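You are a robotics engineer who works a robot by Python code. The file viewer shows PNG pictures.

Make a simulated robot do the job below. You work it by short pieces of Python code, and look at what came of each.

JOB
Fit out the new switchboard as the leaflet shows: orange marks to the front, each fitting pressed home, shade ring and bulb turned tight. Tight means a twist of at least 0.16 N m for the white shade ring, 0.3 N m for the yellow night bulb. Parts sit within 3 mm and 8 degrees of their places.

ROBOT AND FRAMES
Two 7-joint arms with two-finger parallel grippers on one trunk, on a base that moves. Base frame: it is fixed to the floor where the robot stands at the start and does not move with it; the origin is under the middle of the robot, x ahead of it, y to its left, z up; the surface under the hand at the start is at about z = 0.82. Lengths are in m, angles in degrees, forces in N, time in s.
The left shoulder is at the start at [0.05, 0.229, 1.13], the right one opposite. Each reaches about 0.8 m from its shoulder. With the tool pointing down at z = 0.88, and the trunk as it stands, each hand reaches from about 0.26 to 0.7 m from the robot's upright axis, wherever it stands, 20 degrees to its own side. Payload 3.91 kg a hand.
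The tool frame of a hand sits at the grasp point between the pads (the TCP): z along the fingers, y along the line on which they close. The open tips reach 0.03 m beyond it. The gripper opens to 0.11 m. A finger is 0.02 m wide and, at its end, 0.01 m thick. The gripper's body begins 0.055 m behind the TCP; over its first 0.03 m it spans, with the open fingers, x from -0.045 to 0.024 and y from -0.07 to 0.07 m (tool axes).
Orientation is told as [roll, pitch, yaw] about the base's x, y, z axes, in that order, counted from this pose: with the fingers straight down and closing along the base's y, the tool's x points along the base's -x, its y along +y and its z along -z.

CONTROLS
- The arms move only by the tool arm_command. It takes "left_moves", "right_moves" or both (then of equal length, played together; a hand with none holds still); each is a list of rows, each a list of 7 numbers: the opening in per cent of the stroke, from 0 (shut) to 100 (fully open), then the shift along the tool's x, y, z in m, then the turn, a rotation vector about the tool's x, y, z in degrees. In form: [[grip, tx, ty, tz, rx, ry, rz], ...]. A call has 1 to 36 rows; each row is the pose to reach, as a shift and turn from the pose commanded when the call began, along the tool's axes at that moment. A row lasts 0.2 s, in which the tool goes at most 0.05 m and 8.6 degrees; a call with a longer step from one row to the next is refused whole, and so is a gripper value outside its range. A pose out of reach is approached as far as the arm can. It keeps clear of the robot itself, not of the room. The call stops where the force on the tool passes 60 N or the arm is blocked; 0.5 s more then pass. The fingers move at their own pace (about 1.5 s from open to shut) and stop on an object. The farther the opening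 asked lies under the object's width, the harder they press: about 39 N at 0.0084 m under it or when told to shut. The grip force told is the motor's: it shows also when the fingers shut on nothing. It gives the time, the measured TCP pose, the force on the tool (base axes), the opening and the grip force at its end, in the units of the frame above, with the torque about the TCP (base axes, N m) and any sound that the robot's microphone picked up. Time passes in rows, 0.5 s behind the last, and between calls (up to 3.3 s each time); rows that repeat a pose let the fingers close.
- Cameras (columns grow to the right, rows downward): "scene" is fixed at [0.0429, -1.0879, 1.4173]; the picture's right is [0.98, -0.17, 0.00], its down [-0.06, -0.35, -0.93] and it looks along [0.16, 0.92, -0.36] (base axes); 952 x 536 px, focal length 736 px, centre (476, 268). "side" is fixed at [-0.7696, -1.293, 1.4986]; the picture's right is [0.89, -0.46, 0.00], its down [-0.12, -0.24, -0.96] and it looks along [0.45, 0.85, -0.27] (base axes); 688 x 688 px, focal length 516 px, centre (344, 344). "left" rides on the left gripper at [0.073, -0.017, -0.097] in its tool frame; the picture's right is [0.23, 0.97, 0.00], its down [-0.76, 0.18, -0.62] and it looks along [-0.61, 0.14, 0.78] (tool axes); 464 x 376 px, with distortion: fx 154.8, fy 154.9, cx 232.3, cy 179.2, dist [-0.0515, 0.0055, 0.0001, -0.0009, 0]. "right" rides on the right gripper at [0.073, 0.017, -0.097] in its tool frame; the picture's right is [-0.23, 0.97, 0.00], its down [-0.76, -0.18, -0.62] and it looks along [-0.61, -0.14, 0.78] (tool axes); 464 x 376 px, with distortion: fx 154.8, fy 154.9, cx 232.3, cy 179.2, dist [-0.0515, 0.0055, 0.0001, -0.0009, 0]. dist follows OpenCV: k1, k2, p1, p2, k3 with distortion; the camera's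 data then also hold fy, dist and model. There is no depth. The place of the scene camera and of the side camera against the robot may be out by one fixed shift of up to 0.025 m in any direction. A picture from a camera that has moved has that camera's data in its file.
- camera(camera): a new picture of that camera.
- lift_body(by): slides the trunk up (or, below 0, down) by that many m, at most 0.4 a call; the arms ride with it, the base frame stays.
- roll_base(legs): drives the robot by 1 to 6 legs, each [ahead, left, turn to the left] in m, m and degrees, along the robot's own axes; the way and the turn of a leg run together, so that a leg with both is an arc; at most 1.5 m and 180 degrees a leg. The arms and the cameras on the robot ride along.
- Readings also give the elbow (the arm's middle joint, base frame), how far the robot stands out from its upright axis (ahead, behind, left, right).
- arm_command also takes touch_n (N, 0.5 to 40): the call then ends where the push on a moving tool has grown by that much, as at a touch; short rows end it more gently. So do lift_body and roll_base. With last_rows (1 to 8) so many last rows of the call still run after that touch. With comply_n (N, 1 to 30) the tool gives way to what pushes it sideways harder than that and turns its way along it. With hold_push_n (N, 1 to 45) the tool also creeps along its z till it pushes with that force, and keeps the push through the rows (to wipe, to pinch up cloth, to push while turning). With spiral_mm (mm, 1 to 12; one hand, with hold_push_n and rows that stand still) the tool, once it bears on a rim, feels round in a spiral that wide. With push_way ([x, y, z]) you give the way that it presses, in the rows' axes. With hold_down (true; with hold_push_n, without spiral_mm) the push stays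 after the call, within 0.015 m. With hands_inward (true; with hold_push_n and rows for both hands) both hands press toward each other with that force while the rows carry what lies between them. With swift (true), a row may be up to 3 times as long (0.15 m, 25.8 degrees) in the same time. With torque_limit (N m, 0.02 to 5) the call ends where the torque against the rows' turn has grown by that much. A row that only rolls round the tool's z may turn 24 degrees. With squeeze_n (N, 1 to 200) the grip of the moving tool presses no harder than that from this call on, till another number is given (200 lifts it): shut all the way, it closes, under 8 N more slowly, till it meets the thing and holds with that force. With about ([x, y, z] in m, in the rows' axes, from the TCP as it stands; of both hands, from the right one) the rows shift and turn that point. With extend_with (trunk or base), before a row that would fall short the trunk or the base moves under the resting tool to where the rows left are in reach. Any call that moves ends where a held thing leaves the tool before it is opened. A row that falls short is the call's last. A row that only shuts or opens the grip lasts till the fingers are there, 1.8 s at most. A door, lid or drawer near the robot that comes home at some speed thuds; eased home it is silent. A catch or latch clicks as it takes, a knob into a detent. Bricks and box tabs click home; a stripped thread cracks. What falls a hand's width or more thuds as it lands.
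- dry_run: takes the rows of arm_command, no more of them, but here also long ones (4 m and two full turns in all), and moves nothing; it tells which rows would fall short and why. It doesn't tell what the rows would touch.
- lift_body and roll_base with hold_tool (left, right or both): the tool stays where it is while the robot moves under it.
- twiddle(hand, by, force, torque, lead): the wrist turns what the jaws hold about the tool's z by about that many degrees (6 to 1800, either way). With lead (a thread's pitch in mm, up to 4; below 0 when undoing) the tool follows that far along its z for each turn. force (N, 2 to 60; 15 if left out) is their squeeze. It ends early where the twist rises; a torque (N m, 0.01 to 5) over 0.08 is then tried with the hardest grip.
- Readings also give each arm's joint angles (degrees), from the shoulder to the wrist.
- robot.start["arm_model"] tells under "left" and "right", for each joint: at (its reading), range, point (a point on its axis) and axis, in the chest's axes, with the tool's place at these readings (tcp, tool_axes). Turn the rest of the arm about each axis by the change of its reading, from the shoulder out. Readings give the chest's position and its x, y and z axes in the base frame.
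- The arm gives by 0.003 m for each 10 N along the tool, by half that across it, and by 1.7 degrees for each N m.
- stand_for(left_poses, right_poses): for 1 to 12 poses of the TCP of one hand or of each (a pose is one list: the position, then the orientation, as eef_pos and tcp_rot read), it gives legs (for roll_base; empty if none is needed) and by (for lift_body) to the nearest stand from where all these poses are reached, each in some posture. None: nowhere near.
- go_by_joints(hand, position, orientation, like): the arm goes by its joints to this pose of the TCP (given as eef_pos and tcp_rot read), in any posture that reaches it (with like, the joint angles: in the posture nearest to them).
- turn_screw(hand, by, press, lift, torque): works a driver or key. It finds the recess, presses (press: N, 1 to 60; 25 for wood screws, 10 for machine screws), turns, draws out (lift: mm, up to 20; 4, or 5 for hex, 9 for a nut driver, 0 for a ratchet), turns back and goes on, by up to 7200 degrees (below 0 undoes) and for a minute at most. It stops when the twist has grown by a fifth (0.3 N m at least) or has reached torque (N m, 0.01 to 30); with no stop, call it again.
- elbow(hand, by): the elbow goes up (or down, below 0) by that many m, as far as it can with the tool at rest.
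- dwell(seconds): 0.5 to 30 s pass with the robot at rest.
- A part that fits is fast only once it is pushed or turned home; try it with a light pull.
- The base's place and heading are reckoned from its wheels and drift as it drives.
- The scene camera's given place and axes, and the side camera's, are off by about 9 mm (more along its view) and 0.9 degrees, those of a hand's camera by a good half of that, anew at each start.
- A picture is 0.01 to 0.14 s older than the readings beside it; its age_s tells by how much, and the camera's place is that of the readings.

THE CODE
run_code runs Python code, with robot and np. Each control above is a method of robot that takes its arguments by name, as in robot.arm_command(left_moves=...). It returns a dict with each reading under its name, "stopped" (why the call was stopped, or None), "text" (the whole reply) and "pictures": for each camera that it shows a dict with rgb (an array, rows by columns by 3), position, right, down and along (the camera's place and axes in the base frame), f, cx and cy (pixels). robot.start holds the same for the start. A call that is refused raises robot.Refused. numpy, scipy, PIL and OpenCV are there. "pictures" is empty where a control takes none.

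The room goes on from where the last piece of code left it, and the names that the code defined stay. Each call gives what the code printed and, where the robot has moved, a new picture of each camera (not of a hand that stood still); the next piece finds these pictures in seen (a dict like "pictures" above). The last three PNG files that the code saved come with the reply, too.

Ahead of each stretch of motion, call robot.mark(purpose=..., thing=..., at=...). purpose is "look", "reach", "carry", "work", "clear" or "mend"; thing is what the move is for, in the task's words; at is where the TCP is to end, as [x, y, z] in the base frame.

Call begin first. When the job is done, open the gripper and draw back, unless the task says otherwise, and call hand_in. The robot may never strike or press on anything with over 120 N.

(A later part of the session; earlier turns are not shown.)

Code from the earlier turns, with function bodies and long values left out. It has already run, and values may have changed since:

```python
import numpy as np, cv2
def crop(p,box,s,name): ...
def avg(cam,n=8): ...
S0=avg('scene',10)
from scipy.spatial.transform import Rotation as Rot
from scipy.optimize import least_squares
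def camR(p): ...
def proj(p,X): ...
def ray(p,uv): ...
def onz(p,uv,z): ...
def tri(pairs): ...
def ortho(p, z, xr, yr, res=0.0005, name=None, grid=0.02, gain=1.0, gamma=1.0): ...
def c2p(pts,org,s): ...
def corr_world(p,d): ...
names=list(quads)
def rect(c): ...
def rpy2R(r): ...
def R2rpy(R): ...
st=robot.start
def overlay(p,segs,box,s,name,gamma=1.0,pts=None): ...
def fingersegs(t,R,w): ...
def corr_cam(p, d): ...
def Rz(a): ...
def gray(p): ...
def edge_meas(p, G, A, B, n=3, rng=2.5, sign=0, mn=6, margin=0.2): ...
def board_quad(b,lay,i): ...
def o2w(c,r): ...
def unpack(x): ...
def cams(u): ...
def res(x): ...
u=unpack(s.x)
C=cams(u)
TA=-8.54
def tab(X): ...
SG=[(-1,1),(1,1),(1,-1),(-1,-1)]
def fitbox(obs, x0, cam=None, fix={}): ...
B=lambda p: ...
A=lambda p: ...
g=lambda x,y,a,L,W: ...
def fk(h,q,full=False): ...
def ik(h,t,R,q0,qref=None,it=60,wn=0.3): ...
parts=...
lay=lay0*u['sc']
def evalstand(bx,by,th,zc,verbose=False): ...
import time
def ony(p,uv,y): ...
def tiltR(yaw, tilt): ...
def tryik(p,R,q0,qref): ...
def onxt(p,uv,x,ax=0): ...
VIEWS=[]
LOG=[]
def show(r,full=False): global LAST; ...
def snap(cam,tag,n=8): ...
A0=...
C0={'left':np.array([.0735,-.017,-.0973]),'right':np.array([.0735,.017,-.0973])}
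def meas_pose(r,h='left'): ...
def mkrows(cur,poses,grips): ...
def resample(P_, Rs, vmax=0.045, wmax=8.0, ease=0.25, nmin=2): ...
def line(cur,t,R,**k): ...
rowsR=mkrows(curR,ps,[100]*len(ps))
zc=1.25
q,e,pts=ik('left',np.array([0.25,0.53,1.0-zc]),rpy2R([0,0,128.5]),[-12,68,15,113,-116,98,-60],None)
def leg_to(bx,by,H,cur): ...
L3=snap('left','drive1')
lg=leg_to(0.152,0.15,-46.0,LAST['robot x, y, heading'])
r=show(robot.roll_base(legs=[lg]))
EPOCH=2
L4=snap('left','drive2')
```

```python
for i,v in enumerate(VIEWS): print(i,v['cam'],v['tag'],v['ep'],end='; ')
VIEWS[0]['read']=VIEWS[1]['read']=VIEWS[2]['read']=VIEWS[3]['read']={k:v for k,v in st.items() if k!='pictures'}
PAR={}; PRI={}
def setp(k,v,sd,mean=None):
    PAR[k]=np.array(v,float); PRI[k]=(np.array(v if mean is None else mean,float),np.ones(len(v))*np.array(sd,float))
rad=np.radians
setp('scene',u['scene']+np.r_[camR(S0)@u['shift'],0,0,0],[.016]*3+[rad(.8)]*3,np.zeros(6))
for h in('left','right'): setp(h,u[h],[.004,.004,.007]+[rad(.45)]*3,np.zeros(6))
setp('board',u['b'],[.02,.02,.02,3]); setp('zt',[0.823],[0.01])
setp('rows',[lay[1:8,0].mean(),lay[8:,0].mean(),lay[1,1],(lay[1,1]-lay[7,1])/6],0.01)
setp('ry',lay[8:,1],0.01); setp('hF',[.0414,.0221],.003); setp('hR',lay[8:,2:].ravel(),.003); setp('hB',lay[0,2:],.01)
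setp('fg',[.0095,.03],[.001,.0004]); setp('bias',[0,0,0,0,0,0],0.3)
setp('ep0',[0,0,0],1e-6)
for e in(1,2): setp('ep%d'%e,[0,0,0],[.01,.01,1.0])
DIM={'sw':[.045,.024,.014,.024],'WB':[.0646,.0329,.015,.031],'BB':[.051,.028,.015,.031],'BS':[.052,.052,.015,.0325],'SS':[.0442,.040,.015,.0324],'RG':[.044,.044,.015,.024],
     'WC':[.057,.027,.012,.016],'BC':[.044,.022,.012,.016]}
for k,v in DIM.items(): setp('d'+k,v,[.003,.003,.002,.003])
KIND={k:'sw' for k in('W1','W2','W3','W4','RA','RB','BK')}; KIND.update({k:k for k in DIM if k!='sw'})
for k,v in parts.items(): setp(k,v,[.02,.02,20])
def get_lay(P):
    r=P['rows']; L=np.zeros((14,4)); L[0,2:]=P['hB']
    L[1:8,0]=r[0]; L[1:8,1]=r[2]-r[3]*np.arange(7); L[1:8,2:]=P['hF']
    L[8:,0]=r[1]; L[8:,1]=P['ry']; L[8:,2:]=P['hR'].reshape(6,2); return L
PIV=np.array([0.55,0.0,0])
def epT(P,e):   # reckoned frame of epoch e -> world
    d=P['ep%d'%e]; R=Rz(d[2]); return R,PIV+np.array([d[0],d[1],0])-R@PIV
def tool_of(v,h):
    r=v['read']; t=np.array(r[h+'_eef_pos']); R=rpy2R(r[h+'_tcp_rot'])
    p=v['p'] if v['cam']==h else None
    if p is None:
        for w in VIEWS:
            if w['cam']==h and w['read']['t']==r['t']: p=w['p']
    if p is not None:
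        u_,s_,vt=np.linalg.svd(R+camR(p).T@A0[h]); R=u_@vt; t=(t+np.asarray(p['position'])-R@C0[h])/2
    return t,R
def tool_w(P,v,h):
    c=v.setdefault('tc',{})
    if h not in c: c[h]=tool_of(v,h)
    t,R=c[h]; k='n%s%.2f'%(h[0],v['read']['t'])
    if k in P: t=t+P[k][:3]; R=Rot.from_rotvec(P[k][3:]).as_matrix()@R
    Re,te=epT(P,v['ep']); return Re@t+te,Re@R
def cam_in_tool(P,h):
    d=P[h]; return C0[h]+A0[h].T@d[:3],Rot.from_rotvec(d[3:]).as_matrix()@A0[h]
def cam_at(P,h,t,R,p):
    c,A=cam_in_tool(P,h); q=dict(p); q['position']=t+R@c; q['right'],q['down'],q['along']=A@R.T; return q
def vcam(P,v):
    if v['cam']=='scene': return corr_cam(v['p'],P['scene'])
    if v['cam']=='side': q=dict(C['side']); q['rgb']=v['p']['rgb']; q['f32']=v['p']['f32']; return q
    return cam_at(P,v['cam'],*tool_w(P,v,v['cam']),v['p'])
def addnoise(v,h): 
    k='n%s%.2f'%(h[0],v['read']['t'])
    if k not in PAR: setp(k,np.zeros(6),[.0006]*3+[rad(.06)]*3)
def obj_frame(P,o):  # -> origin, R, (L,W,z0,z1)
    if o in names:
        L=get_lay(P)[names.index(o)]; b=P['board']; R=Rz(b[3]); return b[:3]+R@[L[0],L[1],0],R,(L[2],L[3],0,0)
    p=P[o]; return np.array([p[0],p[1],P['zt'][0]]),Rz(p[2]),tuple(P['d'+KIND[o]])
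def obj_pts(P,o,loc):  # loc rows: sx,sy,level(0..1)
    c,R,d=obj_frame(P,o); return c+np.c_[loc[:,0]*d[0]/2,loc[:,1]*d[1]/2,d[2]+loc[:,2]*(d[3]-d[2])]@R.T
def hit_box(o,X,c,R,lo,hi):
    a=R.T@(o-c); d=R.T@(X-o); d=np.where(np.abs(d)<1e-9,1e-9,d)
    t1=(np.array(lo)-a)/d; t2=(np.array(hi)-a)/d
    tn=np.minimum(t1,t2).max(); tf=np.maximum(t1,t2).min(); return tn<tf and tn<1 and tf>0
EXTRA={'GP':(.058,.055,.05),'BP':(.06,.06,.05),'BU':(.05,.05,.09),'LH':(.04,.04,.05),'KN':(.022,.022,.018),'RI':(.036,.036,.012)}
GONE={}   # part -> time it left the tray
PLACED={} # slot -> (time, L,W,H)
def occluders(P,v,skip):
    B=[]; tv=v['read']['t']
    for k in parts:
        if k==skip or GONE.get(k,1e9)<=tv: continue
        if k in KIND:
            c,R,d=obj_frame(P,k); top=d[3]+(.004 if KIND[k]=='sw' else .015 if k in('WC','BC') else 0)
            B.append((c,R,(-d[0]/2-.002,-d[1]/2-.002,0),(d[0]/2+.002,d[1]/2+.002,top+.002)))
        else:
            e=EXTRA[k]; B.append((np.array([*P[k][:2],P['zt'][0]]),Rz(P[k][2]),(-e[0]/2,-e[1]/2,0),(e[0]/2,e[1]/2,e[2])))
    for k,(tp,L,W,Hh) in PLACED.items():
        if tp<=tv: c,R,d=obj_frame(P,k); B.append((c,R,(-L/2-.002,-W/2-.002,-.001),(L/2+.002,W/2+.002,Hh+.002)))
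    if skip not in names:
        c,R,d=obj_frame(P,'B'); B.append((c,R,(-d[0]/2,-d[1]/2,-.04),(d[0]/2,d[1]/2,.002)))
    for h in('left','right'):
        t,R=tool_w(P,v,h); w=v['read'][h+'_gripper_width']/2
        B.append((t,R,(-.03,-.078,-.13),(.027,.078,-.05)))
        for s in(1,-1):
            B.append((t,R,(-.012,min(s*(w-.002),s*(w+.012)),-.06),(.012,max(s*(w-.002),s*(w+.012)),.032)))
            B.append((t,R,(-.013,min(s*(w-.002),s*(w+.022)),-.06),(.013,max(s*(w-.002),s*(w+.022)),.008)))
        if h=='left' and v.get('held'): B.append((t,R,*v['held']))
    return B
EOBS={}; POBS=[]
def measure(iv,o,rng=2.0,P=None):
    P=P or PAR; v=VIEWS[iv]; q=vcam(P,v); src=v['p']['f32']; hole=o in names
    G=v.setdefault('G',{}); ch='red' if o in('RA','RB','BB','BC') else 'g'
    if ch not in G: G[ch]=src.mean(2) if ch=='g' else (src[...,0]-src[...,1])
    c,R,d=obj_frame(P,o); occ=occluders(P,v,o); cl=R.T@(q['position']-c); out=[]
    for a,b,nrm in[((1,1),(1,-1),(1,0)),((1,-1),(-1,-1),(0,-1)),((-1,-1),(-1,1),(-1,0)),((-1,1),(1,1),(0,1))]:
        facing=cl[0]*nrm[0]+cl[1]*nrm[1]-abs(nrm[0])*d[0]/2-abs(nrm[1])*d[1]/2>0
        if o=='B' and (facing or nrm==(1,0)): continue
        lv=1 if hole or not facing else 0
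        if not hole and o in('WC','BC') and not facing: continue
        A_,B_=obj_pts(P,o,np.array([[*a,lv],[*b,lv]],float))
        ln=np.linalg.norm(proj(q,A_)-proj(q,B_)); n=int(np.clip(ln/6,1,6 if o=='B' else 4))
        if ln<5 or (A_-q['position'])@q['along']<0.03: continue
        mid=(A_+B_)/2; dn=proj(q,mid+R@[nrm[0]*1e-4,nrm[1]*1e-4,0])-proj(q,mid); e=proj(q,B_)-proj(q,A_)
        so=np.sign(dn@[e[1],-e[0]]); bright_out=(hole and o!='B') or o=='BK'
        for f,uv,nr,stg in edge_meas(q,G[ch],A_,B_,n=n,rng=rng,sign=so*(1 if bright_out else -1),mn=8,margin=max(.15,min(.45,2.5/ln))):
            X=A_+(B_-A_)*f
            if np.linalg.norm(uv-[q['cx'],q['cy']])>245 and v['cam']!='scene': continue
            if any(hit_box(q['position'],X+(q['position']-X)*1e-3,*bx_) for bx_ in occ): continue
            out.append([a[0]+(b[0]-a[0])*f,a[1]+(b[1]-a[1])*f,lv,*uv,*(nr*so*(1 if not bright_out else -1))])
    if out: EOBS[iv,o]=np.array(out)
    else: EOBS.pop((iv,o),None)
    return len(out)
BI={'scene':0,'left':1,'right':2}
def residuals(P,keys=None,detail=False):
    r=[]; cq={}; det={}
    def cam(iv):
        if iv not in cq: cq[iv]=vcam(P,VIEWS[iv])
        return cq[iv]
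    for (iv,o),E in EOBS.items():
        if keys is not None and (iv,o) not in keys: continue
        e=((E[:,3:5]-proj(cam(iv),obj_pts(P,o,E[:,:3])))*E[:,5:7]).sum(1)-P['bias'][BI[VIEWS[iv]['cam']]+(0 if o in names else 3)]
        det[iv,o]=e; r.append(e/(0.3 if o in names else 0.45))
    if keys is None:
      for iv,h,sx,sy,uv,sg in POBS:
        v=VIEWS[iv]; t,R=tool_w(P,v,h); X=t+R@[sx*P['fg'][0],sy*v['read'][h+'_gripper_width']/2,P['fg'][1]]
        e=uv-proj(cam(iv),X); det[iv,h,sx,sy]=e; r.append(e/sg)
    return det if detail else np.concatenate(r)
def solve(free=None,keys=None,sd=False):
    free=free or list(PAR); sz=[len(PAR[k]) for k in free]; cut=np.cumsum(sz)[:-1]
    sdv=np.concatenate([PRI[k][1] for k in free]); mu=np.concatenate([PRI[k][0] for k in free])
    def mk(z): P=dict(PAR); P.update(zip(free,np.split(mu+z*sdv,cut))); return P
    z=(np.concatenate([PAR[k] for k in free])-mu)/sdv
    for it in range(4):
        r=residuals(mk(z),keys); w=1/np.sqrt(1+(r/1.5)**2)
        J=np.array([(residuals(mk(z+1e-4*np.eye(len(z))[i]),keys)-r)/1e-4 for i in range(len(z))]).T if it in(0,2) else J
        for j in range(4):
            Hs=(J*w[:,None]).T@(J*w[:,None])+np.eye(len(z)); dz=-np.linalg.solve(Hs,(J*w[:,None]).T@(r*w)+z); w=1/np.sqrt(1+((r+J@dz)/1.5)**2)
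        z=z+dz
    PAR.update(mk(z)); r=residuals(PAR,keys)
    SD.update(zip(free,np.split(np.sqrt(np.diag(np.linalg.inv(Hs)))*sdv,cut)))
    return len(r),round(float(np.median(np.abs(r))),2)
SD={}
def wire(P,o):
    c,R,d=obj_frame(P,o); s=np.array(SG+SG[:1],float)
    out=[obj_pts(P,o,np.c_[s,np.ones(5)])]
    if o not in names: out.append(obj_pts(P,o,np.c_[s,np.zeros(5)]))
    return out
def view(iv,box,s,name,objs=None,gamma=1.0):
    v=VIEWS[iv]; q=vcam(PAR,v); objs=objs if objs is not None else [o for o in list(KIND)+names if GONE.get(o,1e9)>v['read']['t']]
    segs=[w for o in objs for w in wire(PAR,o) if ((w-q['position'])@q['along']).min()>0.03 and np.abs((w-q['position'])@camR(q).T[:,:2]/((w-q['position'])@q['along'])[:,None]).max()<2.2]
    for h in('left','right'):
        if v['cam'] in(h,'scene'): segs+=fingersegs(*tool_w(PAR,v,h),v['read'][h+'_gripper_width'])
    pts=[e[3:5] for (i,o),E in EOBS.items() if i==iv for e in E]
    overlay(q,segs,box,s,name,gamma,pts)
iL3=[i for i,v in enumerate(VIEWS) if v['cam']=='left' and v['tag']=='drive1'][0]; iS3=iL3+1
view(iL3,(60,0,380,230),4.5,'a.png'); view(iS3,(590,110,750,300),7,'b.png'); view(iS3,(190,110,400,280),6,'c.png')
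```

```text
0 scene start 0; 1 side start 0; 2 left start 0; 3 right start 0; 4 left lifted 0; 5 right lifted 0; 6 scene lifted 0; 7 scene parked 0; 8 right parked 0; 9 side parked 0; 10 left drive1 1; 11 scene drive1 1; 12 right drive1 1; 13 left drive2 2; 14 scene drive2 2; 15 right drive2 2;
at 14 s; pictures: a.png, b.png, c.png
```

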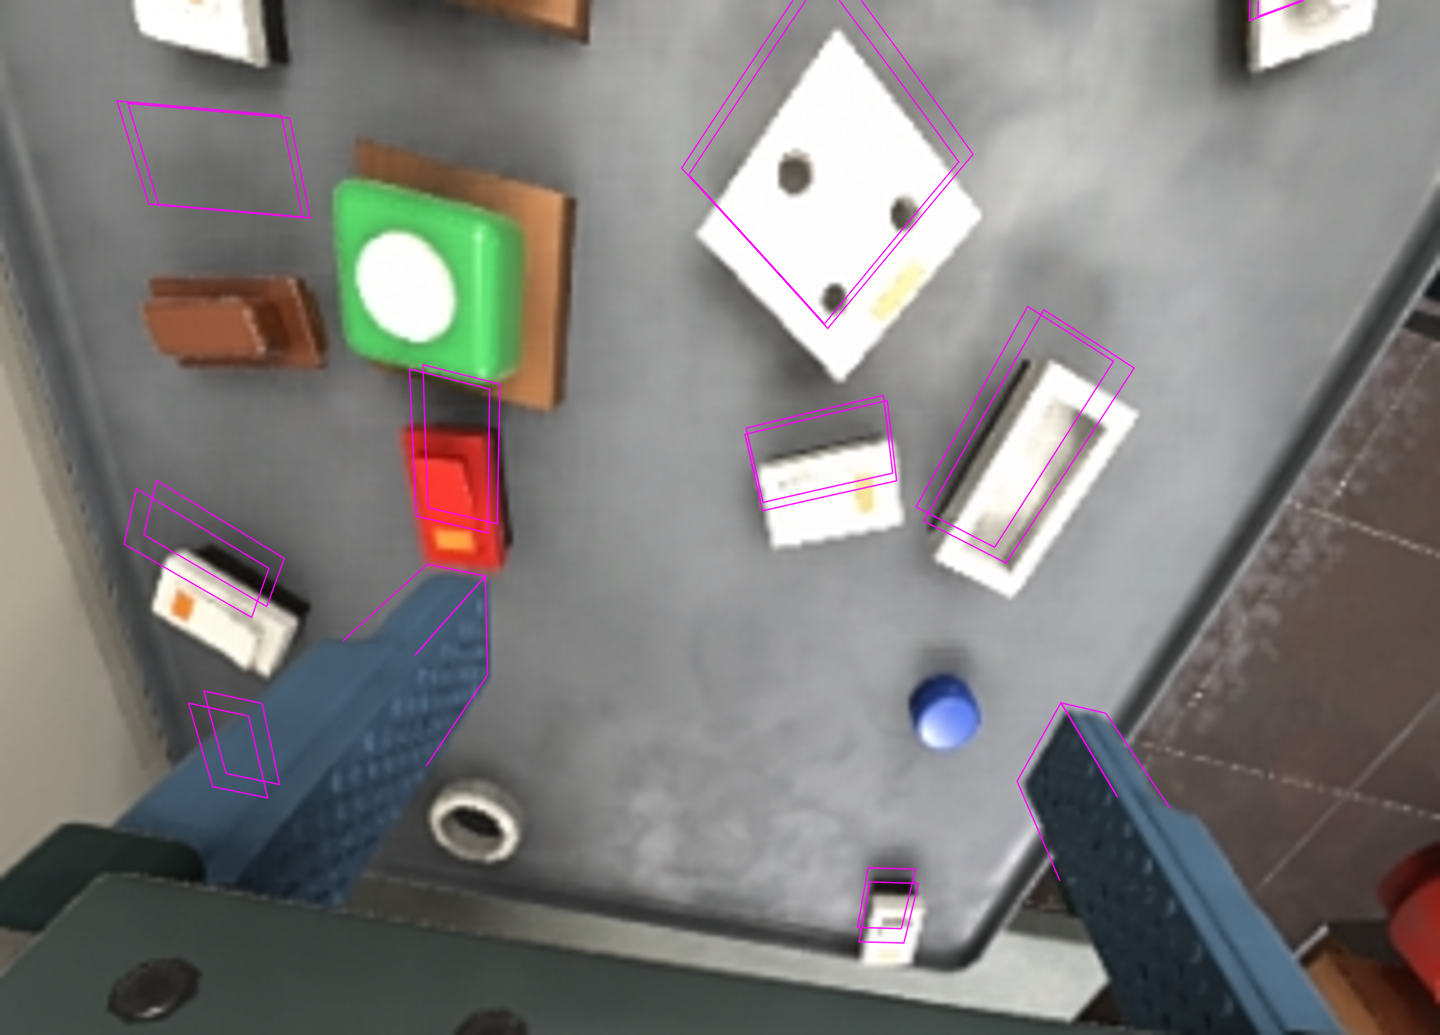

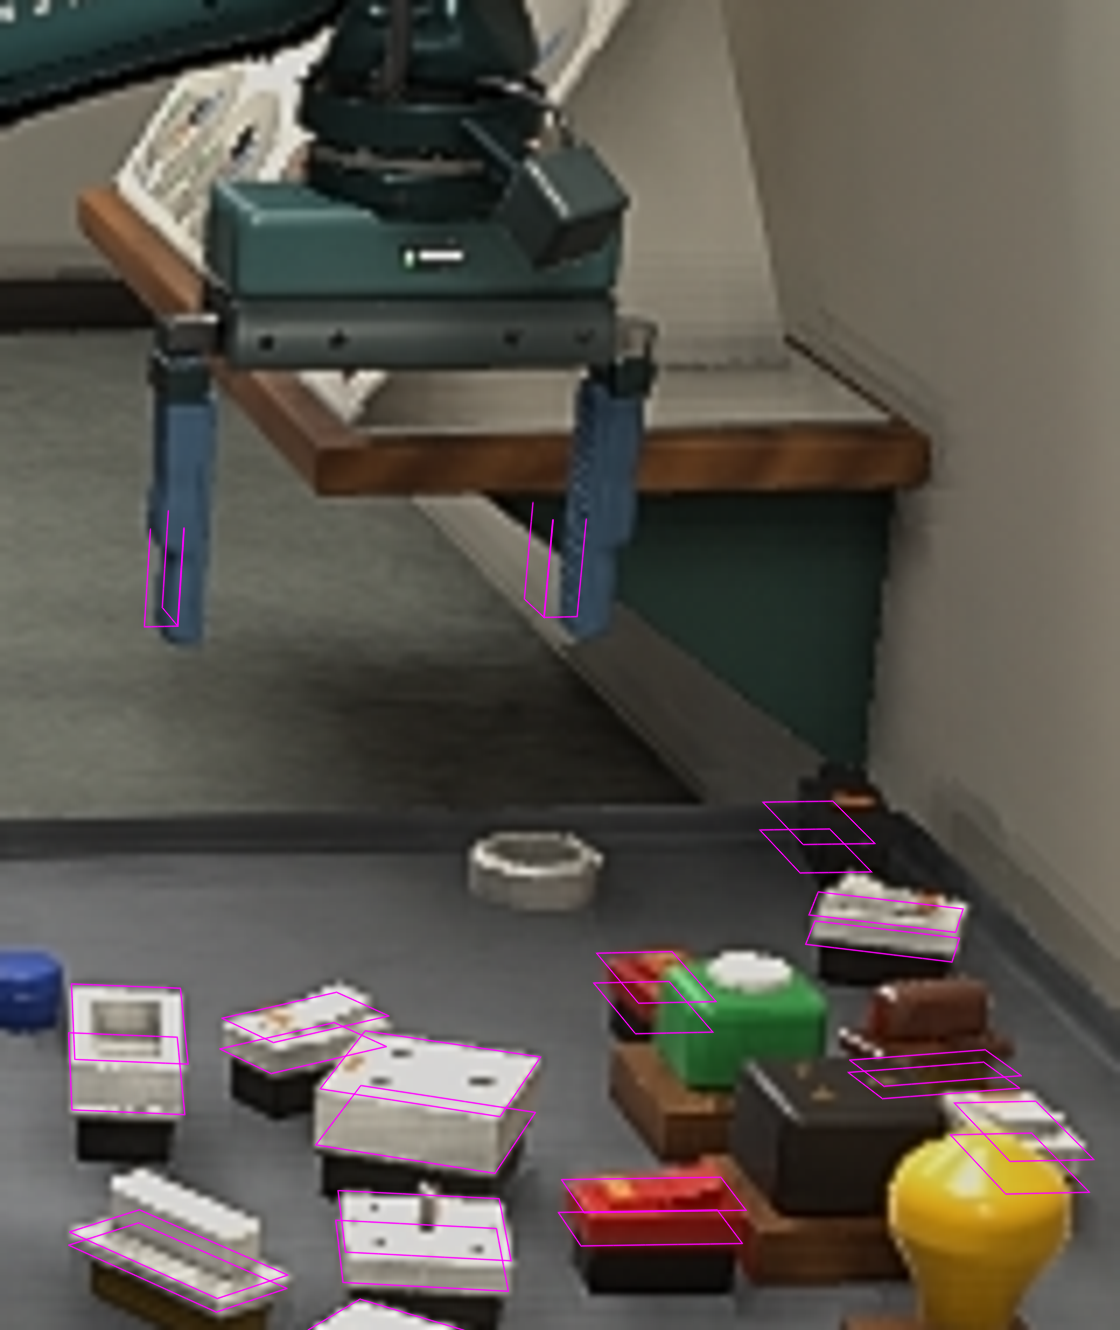

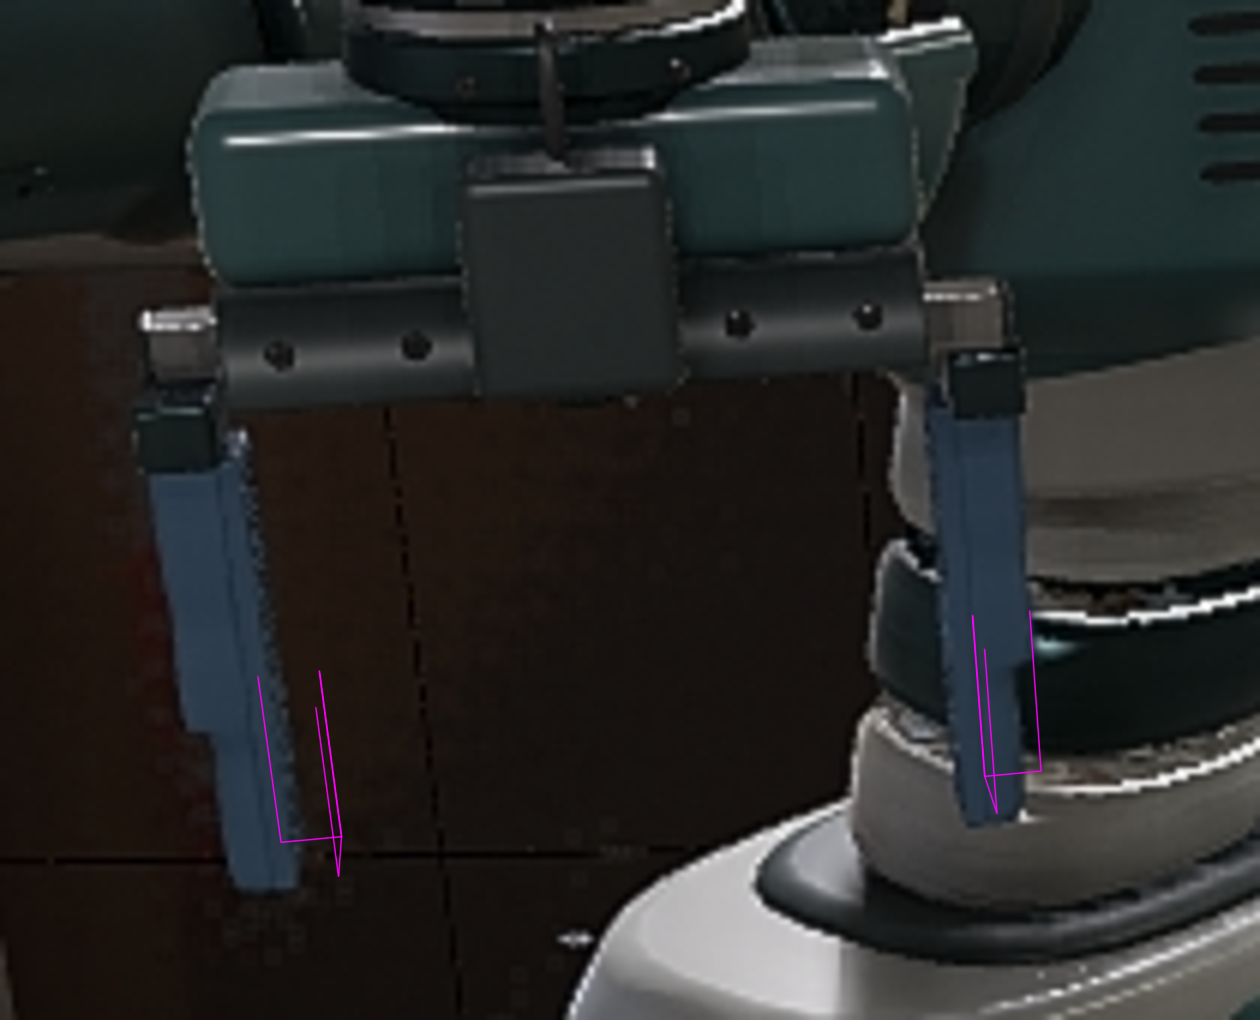

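```python
setp('fg',[.0095,.03,.001,.009],[.001,.0004,.002,.002])   # half width, tip z, inner offset, thickness
FOBS={}
def fing_pts(P,v,h,s,loc):  # loc: sx, outer(0/1), z offset from tip
    t,R=tool_w(P,v,h); f=P['fg']; w=v['read'][h+'_gripper_width']/2
    return t+np.c_[loc[:,0]*f[0],s*(w+f[2]+loc[:,1]*f[3]),f[1]-loc[:,2]]@R.T
def measure_f(iv,h,rng=2.5):
    v=VIEWS[iv]; q=vcam(PAR,v); src=v['p']['f32']; G=src[...,2]-src[...,0]; t,R=tool_w(PAR,v,h); cl=R.T@(q['position']-t); tot=0
    f=PAR['fg']; w=v['read'][h+'_gripper_width']/2
    for s in(1,-1):
        face={('x',1):cl[0]>f[0],('x',-1):cl[0]<-f[0],('y',0):s*cl[1]<w+f[2],('y',1):s*cl[1]>w+f[2]+f[3]}
        ed=[]
        for sx in(1,-1):
            for o in(0,1):
                if face['x',sx]!=face['y',o] and not(o==1 and v['cam']==h): ed.append(([sx,o,0.003],[sx,o,0.02]))
            if face['x',sx]: ed.append(([sx,0,0],[sx,1,0]))
        for o in(0,1):
            if face['y',o]: ed.append(([1,o,0],[-1,o,0]))
        out=[]; cen=proj(q,fing_pts(PAR,v,h,s,np.array([[0,.5,.012]]))[0])
        for a,b in ed:
            a=np.array(a,float); b=np.array(b,float); A_,B_=fing_pts(PAR,v,h,s,np.array([a,b])); e=proj(q,B_)-proj(q,A_); ln=np.linalg.norm(e)
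            if ln<3.5: continue
            so=np.sign((proj(q,(A_+B_)/2)-cen)@[e[1],-e[0]])
            for fr_,uv,nr,stg in edge_meas(q,G,A_,B_,n=1 if ln<12 else 2,rng=rng,sign=-so,mn=4,margin=.3):
                out.append([*(a+(b-a)*fr_),*uv,*(nr*so)])
        if out: FOBS[iv,h,s]=np.array(out); tot+=len(out)
        else: FOBS.pop((iv,h,s),None)
    return tot
_res0=residuals
def residuals(P,keys=None,detail=False):
    r=_res0(P,keys,detail); ex=[]
    if keys is None:
        for (iv,h,s),E in FOBS.items():
            v=VIEWS[iv]; e=((E[:,3:5]-proj(vcam(P,v),fing_pts(P,v,h,s,E[:,:3])))*E[:,5:7]).sum(1)
            if detail: r[iv,h,s]=e
            else: ex.append(e/0.5)
    return r if detail else np.concatenate([r]+ex)
def fingersegs2(v,h):
    return [fing_pts(PAR,v,h,s,np.array(l,float)) for s in(1,-1) for l in([[1,0,.025],[1,0,0],[-1,0,0],[-1,0,.025]],[[1,1,.025],[1,1,0],[-1,1,0],[-1,1,.025]],[[1,0,0],[1,1,0]],[[-1,0,0],[-1,1,0]])]
def view(iv,box,s,name,objs=None,gamma=1.0,extra=[]):
    v=VIEWS[iv]; q=vcam(PAR,v); objs=objs if objs is not None else [o for o in list(KIND)+names if GONE.get(o,1e9)>v['read']['t']]
    segs=[w for o in objs for w in wire(PAR,o) if ((w-q['position'])@q['along']).min()>0.03 and np.abs((w-q['position'])@camR(q).T[:,:2]/((w-q['position'])@q['along'])[:,None]).max()<2.2]
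    for h in('left','right'):
        if v['cam'] in(h,'scene'): segs+=fingersegs2(v,h)
    pts=[e[3:5] for (i,o),E in EOBS.items() if i==iv for e in E]+[e[3:5] for (i,h,s_),E in FOBS.items() if i==iv for e in E]
    return overlay(q,segs+list(extra),box,s,name,gamma,pts)
# coarse start for the two drives from hand-picked corners
def coarse_ep(iv,picks,org,s):
    v=VIEWS[iv]; k='ep%d'%v['ep']
    def r(d):
        P=dict(PAR); P[k]=d; q=vcam(P,v); o=[]
        for nm,sx,sy,uv in picks: o+=list(proj(q,obj_pts(P,nm,np.array([[sx,sy,1.]]))[0])-c2p(uv,org,s))
        return o
    PAR[k]=least_squares(r,PAR[k],x_scale=[.01,.01,1]).x; print(k,PAR[k],np.round(r(PAR[k]),1))
coarse_ep(10,[('BS',1,1,(697,235)),('BS',-1,1,(838,381)),('BS',-1,-1,(982,215)),('BS',1,-1,(838,30)),('WB',1,1,(1010,597)),('W2',1,1,(773,549))],(60,0),4.5)
coarse_ep(13,[('BS',1,1,(833,290)),('BS',-1,1,(960,430)),('BS',-1,-1,(1110,274)),('BS',1,-1,(986,99)),('WB',1,1,(1103,632)),('W2',1,1,(876,585))],(60,0),4.5)
def quad_pose(iv,pts,org,s,z):
    W=onz(vcam(PAR,VIEWS[iv]),c2p(pts,org,s),z); d=(W[1]-W[0])+(W[2]-W[3])
    return np.array([*W.mean(0)[:2],np.degrees(np.arctan2(d[1],d[0]))]),np.linalg.norm(np.diff(np.r_[W,W[:1]],axis=0),axis=1)
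for nm,iv,pts,z in[('RB',13,[(533,600),(523,465),(609,464),(610,603)],.847),('BC',13,[(447,407),(300,403),(281,318),(432,317)],.839),('W4',10,[(183,549),(296,618),(265,677),(153,606)],.847)]:
    p,l=quad_pose(iv,pts,(60,0),4.5,z); print(nm,p,l); setp(nm,p,[.02,.02,20])
for v in VIEWS:
    if v['cam'] in('left','right'): addnoise(v,v['cam'])
LIVE=['W1','W2','RA','RB','W4','WB','BS','SS','RG','WC']
for it in range(2):
    for iv in(0,2,3,4,5,8,10,12,13,15):
        if iv in(12,15) and it==0: continue
        for o in names+LIVE:
            if VIEWS[iv]['cam']=='right' and o in LIVE: continue
            measure(iv,o,rng=2.5 if it==0 else 1.5)
    for iv,h in((10,'left'),(12,'right'),(7,'right'),(0,'left'),(11,'left'),(14,'left'),(11,'right'),(14,'right')): print(measure_f(iv,h,rng=3.5 if it==0 else 2),end=' ')
    t0=time.time(); print(solve(),time.time()-t0)
for k in PAR:
    if k[0]!='n': print(k,np.round(PAR[k],4),np.round(SD[k],4))
view(10,(60,0,380,230),4.5,'a.png'); view(11,(590,110,750,300),7,'b.png'); view(7,(500,120,860,520),3.3,'c.png')
```

```text
ep1 [ 0.00300994 -0.01183416 -0.4449766 ] [ 0.3 -0.7  0.1 -0.2 -0.7  0.4 -0.2  0.1  0.2  0.2  0.4  0.1]
ep2 [ 0.00320794 -0.0127183  -0.46780715] [ 0.7 -0.7 -0.4 -0.6 -1.   0.5 -0.   0.6  0.3 -0.2  0.6 -0.2]
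RB [  0.75906753   0.33115423 -91.84329446] [0.0462569  0.02801351 0.04756423 0.02796476]
BC [0.82128514 0.28479375 3.73460698] [0.04800034 0.02355488 0.04672558 0.02463735]
W4 [  0.85356265   0.37998806 142.94019677] [0.04085152 0.03411161 0.0431232  0.03128908]
7 9 14 6 7 7 0 0 (833, 0.29) 6.61412239074707
7 8 14 6 7 7 12 10 (931, 0.29) 8.252506494522095
scene [ 0.0117  0.0062  0.0241  0.0111  0.0089 -0.0076] [0.0011 0.0008 0.0014 0.0006 0.001  0.0008]
left [-0.0005  0.0013  0.0109  0.0085  0.0032  0.0064] [0.0003 0.0005 0.0007 0.0014 0.0013 0.0011]
right [ 0.0009  0.0004 -0.0049  0.0036 -0.0027 -0.0002] [0.0003 0.0005 0.0006 0.0014 0.0012 0.001 ]
board [ 0.5033 -0.2375  0.867  -8.1294] [0.0066 0.0011 0.0006 0.0704]
zt [0.8255] [0.001]
rows [-0.0586  0.0444  0.1601  0.047 ] [0.0067 0.0067 0.0002 0.0001]
ry [ 0.1601  0.1121  0.0561 -0.008  -0.076  -0.1498] [0.0003 0.0003 0.0002 0.0002 0.0002 0.0003]
hF [0.0406 0.0225] [0.0003 0.0003]
hR [0.0612 0.0287 0.0467 0.0245 0.0405 0.0406 0.0405 0.0364 0.0487 0.0484
 0.0346 0.0346] [0.0006 0.0004 0.0006 0.0004 0.0004 0.0004 0.0005 0.0004 0.0004 0.0004
 0.0004 0.0004]
hB [0.201  0.3802] [0.01   0.0006]
fg [0.0095 0.03   0.0006 0.0102] [0.0002 0.0004 0.0002 0.0003]
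bias [0.0529 0.102  0.3178 0.1306 0.063  0.    ] [0.0592 0.0468 0.0495 0.149  0.1044 0.3   ]
ep0 [-0. -0. -0.] [0. 0. 0.]
ep1 [-0.0008 -0.0046 -0.5819] [0.0007 0.0008 0.0962]
ep2 [-0.0007 -0.0052 -0.5494] [0.0007 0.0008 0.0942]
dsw [0.0432 0.0244 0.0139 0.0238] [0.0006 0.0005 0.0009 0.001 ]
dWB [0.0644 0.0321 0.0142 0.0306] [0.0005 0.0006 0.0009 0.001 ]
dBB [0.051 0.028 0.015 0.031] [0.003 0.003 0.002 0.003]
dBS [0.0523 0.0524 0.0146 0.0324] [0.0004 0.0004 0.0009 0.001 ]
dSS [0.0435 0.0404 0.015  0.0328] [0.0016 0.0026 0.0013 0.0014]
dRG [0.0434 0.0447 0.0145 0.0239] [0.0011 0.0015 0.0009 0.0011]
dWC [0.0592 0.028  0.0142 0.016 ] [0.0019 0.0015 0.0011 0.003 ]
dBC [0.044 0.022 0.012 0.016] [0.003 0.003 0.002 0.003]
W1 [  0.5668   0.5362 -85.9072] [1.50000e-03 1.40000e-03 1.96829e+01]
W2 [ 0.6319  0.3237 17.4851] [8.000e-04 7.000e-04 8.007e-01]
RA [ 0.6764  0.1718 -8.7266] [1.3000e-03 1.2000e-03 5.0613e+00]
RB [  0.7579   0.3385 -90.7642] [9.000e-04 8.000e-04 8.552e-01]
W3 [  0.8    0.19 -98.  ] [ 0.02  0.02 20.  ]
W4 [  0.8545   0.3875 145.345 ] [1.3000e-03 1.2000e-03 3.1559e+00]
BK [ 0.87  0.46 81.  ] [ 0.02  0.02 20.  ]
WB [ 0.5699  0.3119 71.6261] [0.0007 0.0006 0.5336]
BB [ 6.25e-01 -5.00e-03  9.00e+01] [ 0.02  0.02 20.  ]
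WC [  0.5386   0.1741 -65.7522] [8.0000e-04 1.0000e-03 1.1815e+00]
BC [0.8213 0.2848 3.7346] [ 0.02  0.02 20.  ]
RG [  0.6049   0.1627 -18.7011] [9.0000e-04 9.0000e-04 2.6483e+00]
KN [0.563 0.402 0.   ] [ 0.02  0.02 20.  ]
SS [5.575000e-01 7.010000e-02 1.297776e+02] [1.4000e-03 2.2000e-03 2.1114e+00]
BS [  0.6409   0.2524 -35.6302] [0.0007 0.0006 0.3977]
GP [ 0.725  0.275 -8.   ] [ 0.02  0.02 20.  ]
BP [ 0.715  0.19  -8.   ] [ 0.02  0.02 20.  ]
LH [0.785 0.02  0.   ] [ 0.02  0.02 20.  ]
RI [0.76  0.475 0.   ] [ 0.02  0.02 20.  ]
BU [ 0.705  0.08  -8.   ] [ 0.02  0.02 20.  ]
at 14 s; pictures: a.png, b.png, c.png
```

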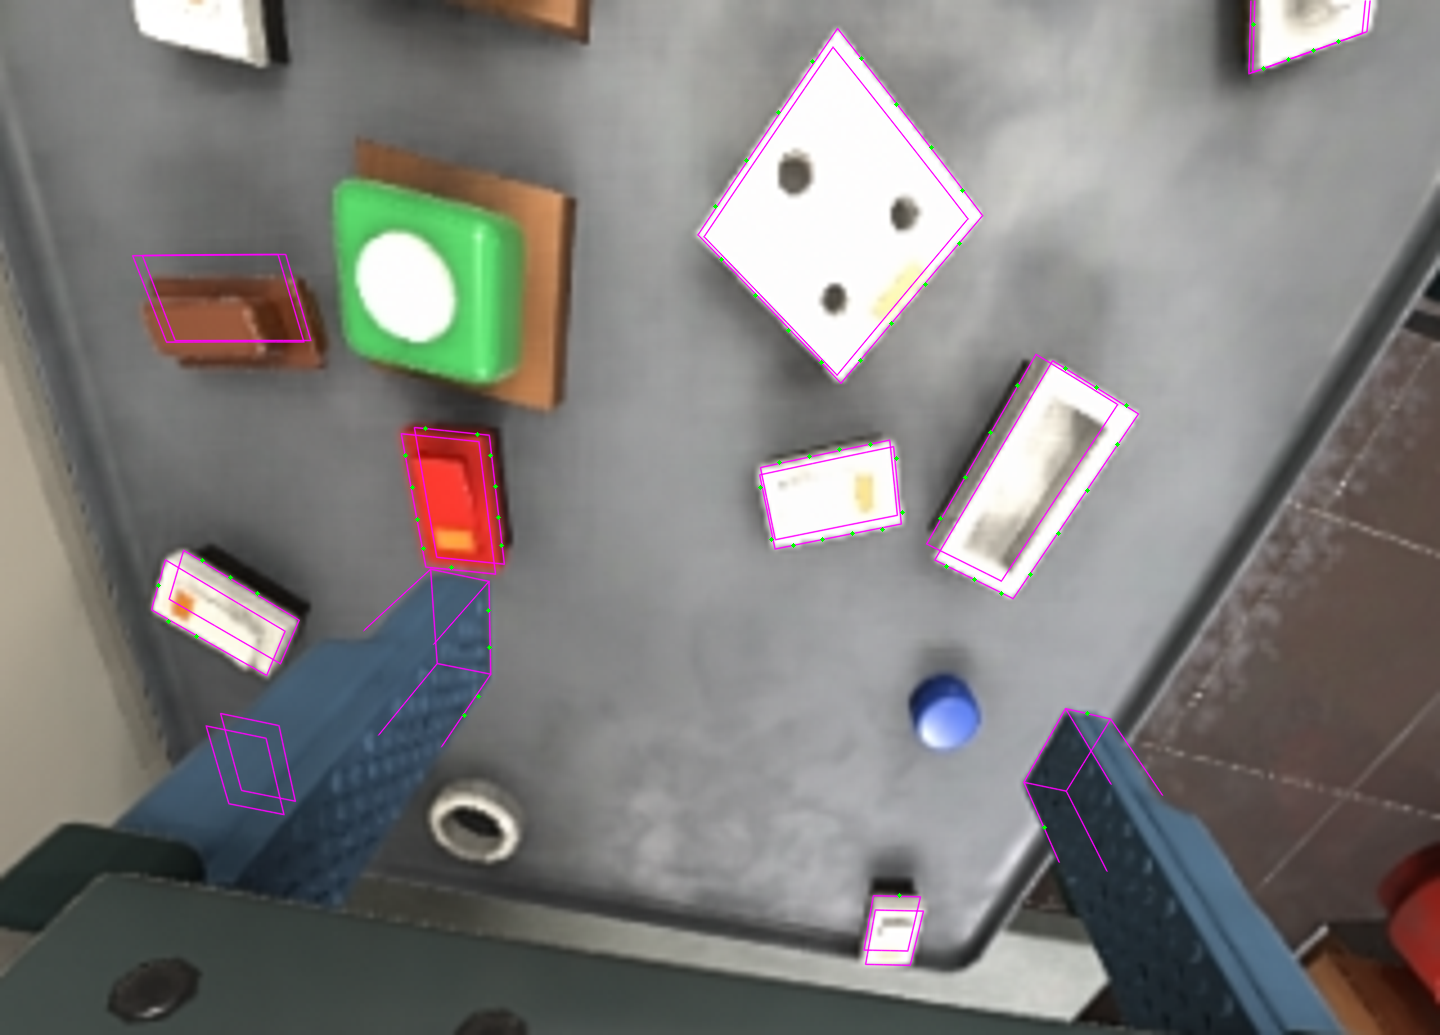

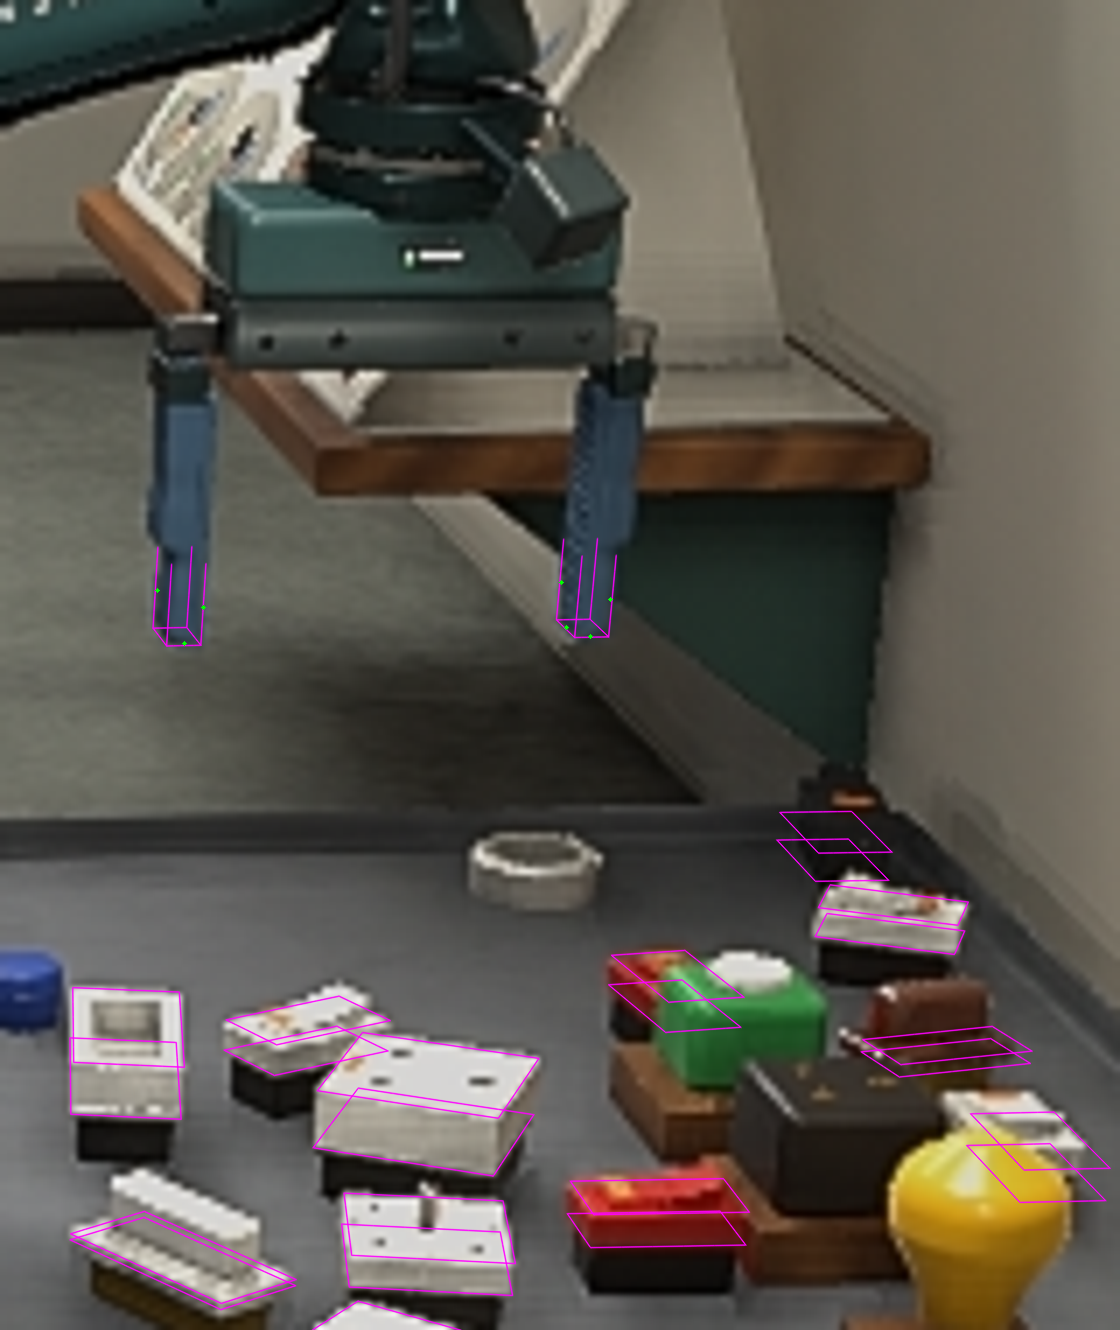

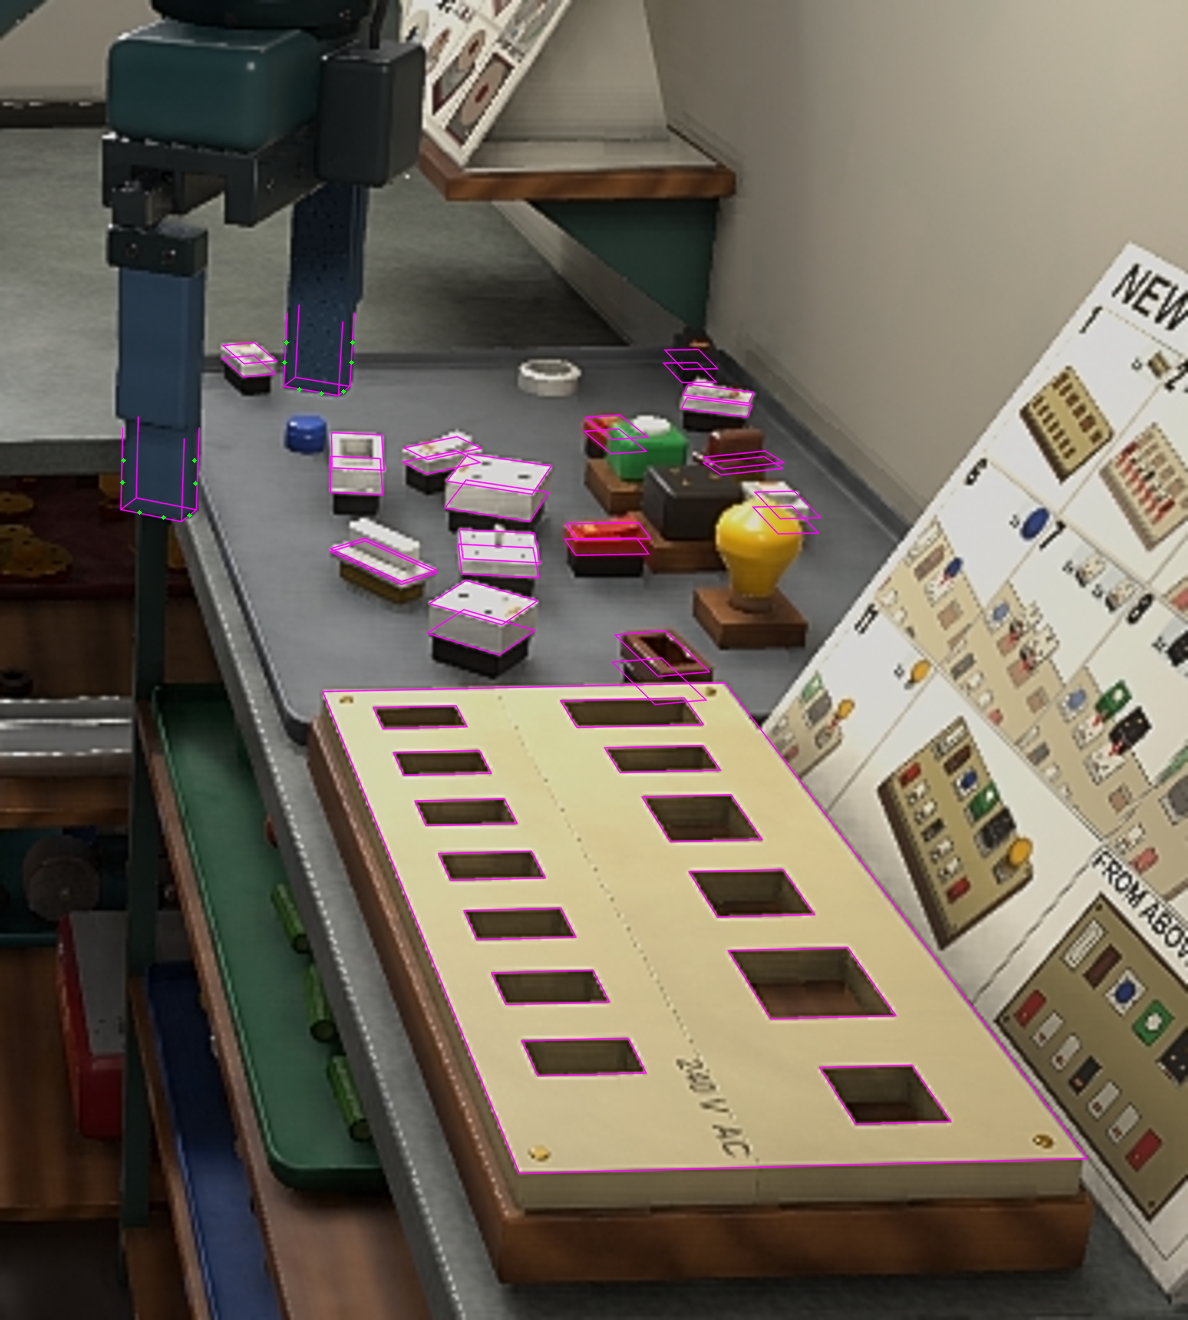

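```python
def toW(t,R): Re,te=epT(PAR,EPOCH); return Re@t+te,Re@R
def toB(t): Re,te=epT(PAR,EPOCH); return [round(float(a),4) for a in Re.T@(np.asarray(t)-te)]
def blend(a,b,w):
    rv=Rot.from_matrix(b[1]@a[1].T).as_rotvec(); return a[0]+(b[0]-a[0])*w,Rot.from_rotvec(rv*w).as_matrix()@a[1]
CUR=tool_w(PAR,VIEWS[13],'left'); GRIP=100.0
def pct(w): return float(np.clip(w/0.1104*100,0,100))
def fmt(c): return '[%.4f %.4f %.4f] rpy %s'%(*c[0],np.round(R2rpy(c[1]),2))
def brief(r):
    global LAST
    LAST=r; LOG.append({k:v for k,v in r.items() if k!='pictures'})
    ex=[ln for ln in r['text'].split('\n') if not ln.startswith(('t:','left_eef','left_tcp','left_force:','left_ft_torque:','left_grip','left_joint','left_elbow','right','chest','trunk','stands out','robot x','left joints allow','stops so far'))]
    print('t',r['t'],'F',r['left_force'],'T',r['left_ft_torque'],'w',r['left_gripper_width'],'gf',r['left_grip_force'],'q',r['left_joint angles'],'elb z',r['left_elbow'][2],'chest z',r['chest position'][2],*ex)
def run(poses,grips,trust=0.4,**kw):
    global CUR,GRIP
    if np.isscalar(grips): grips=[grips]*len(poses)
    rows=mkrows(CUR,poses,grips); assert len(rows)<=36,len(rows)
    r=robot.arm_command(left_moves=rows,**kw); brief(r); GRIP=float(grips[-1])
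    m=toW(*meas_pose(r)); e=m[0]-poses[-1][0]
    odd=r['stopped'] or 'hold_push_n' in kw or 'comply_n' in kw or np.linalg.norm(e)>0.005
    CUR=m if odd else blend(poses[-1],m,trust)
    print('   at',fmt(m),'off mm',np.round(e*1000,1),'deg',np.round(np.degrees(Rot.from_matrix(m[1]@poses[-1][1].T).as_rotvec()),2))
    return r
def dry(poses,g=50): return robot.dry_run(left_moves=mkrows(CUR,poses,[g]*len(poses)))['text']
def Y(yaw,tilt=0): return rpy2R([0,-tilt,yaw])
def look(tag,objs,held=None,free=[],rngs=(3.5,1.5),board=False):
    p=snap('left',tag); iv=len(VIEWS)-1; v=VIEWS[iv]; v['held']=held; addnoise(v,'left'); k='nl%.2f'%v['read']['t']
    refit(iv,objs,free,rngs); return iv
def refit(iv,objs,free=[],rngs=(3.5,1.5)):
    v=VIEWS[iv]; k='nl%.2f'%v['read']['t']
    for rg in rngs:
        n={o:measure(iv,o,rng=rg) for o in objs}
        keys=[kk for kk in EOBS if kk[0]==iv or kk[1] in free]
        s=solve([k]+list(free),keys)
    print('view',iv,{a:b for a,b in n.items() if b},s,'noise mm',np.round(PAR[k][:3]*1000,1),'deg',np.round(np.degrees(PAR[k][3:]),2),*[(o,np.round(PAR[o],4).tolist()) for o in free])
setp('dsw',[.044,.026,.014,.024],[.001,.001,.001,.001])
p=PAR['RB']; tgt=np.array([p[0],p[1],0.906])
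ps,fr=line(CUR,tgt,Y(p[2]+180),vmax=0.03); print(len(ps),dry(ps))
robot.mark(purpose='reach',thing='red switch',at=toB([p[0],p[1],0.8715]))
run(ps,100+(pct(.042)-100)*fr)
iv=look('RB hover',['RB','W2','W4','BS','WB','W1'],free=['RB'])
snap('scene','RB hover',4)
view(iv,(80,20,400,250),4.5,'a.png'); view(iv+1,(630,130,790,300),7,'b.png')
```

```text
6 every row is in reach
t 15.1 F [-0.2, 0.0, -0.1] T [0.0, 0.03, 0.01] w 0.0415 gf 0.0 q [-29.9, 64.0, 27.0, 88.8, -112.3, 84.5, -57.5] elb z 1.132 chest z 1.25
   at [0.7576 0.3389 0.9049] rpy [4.000e-02 8.000e-02 8.916e+01] off mm [-0.4  0.3 -1.1] deg [-0.08  0.04 -0.07]
view 16 {'RB': 11, 'W2': 14, 'W4': 9, 'BS': 12, 'WB': 12} (81, 0.64) noise mm [ 1.2 -1.  -1.4] deg [0.02 0.01 0.03] ('RB', [0.7577, 0.3374, -90.1374])
at 15 s; pictures: scene, left, side, a.png, b.png
```

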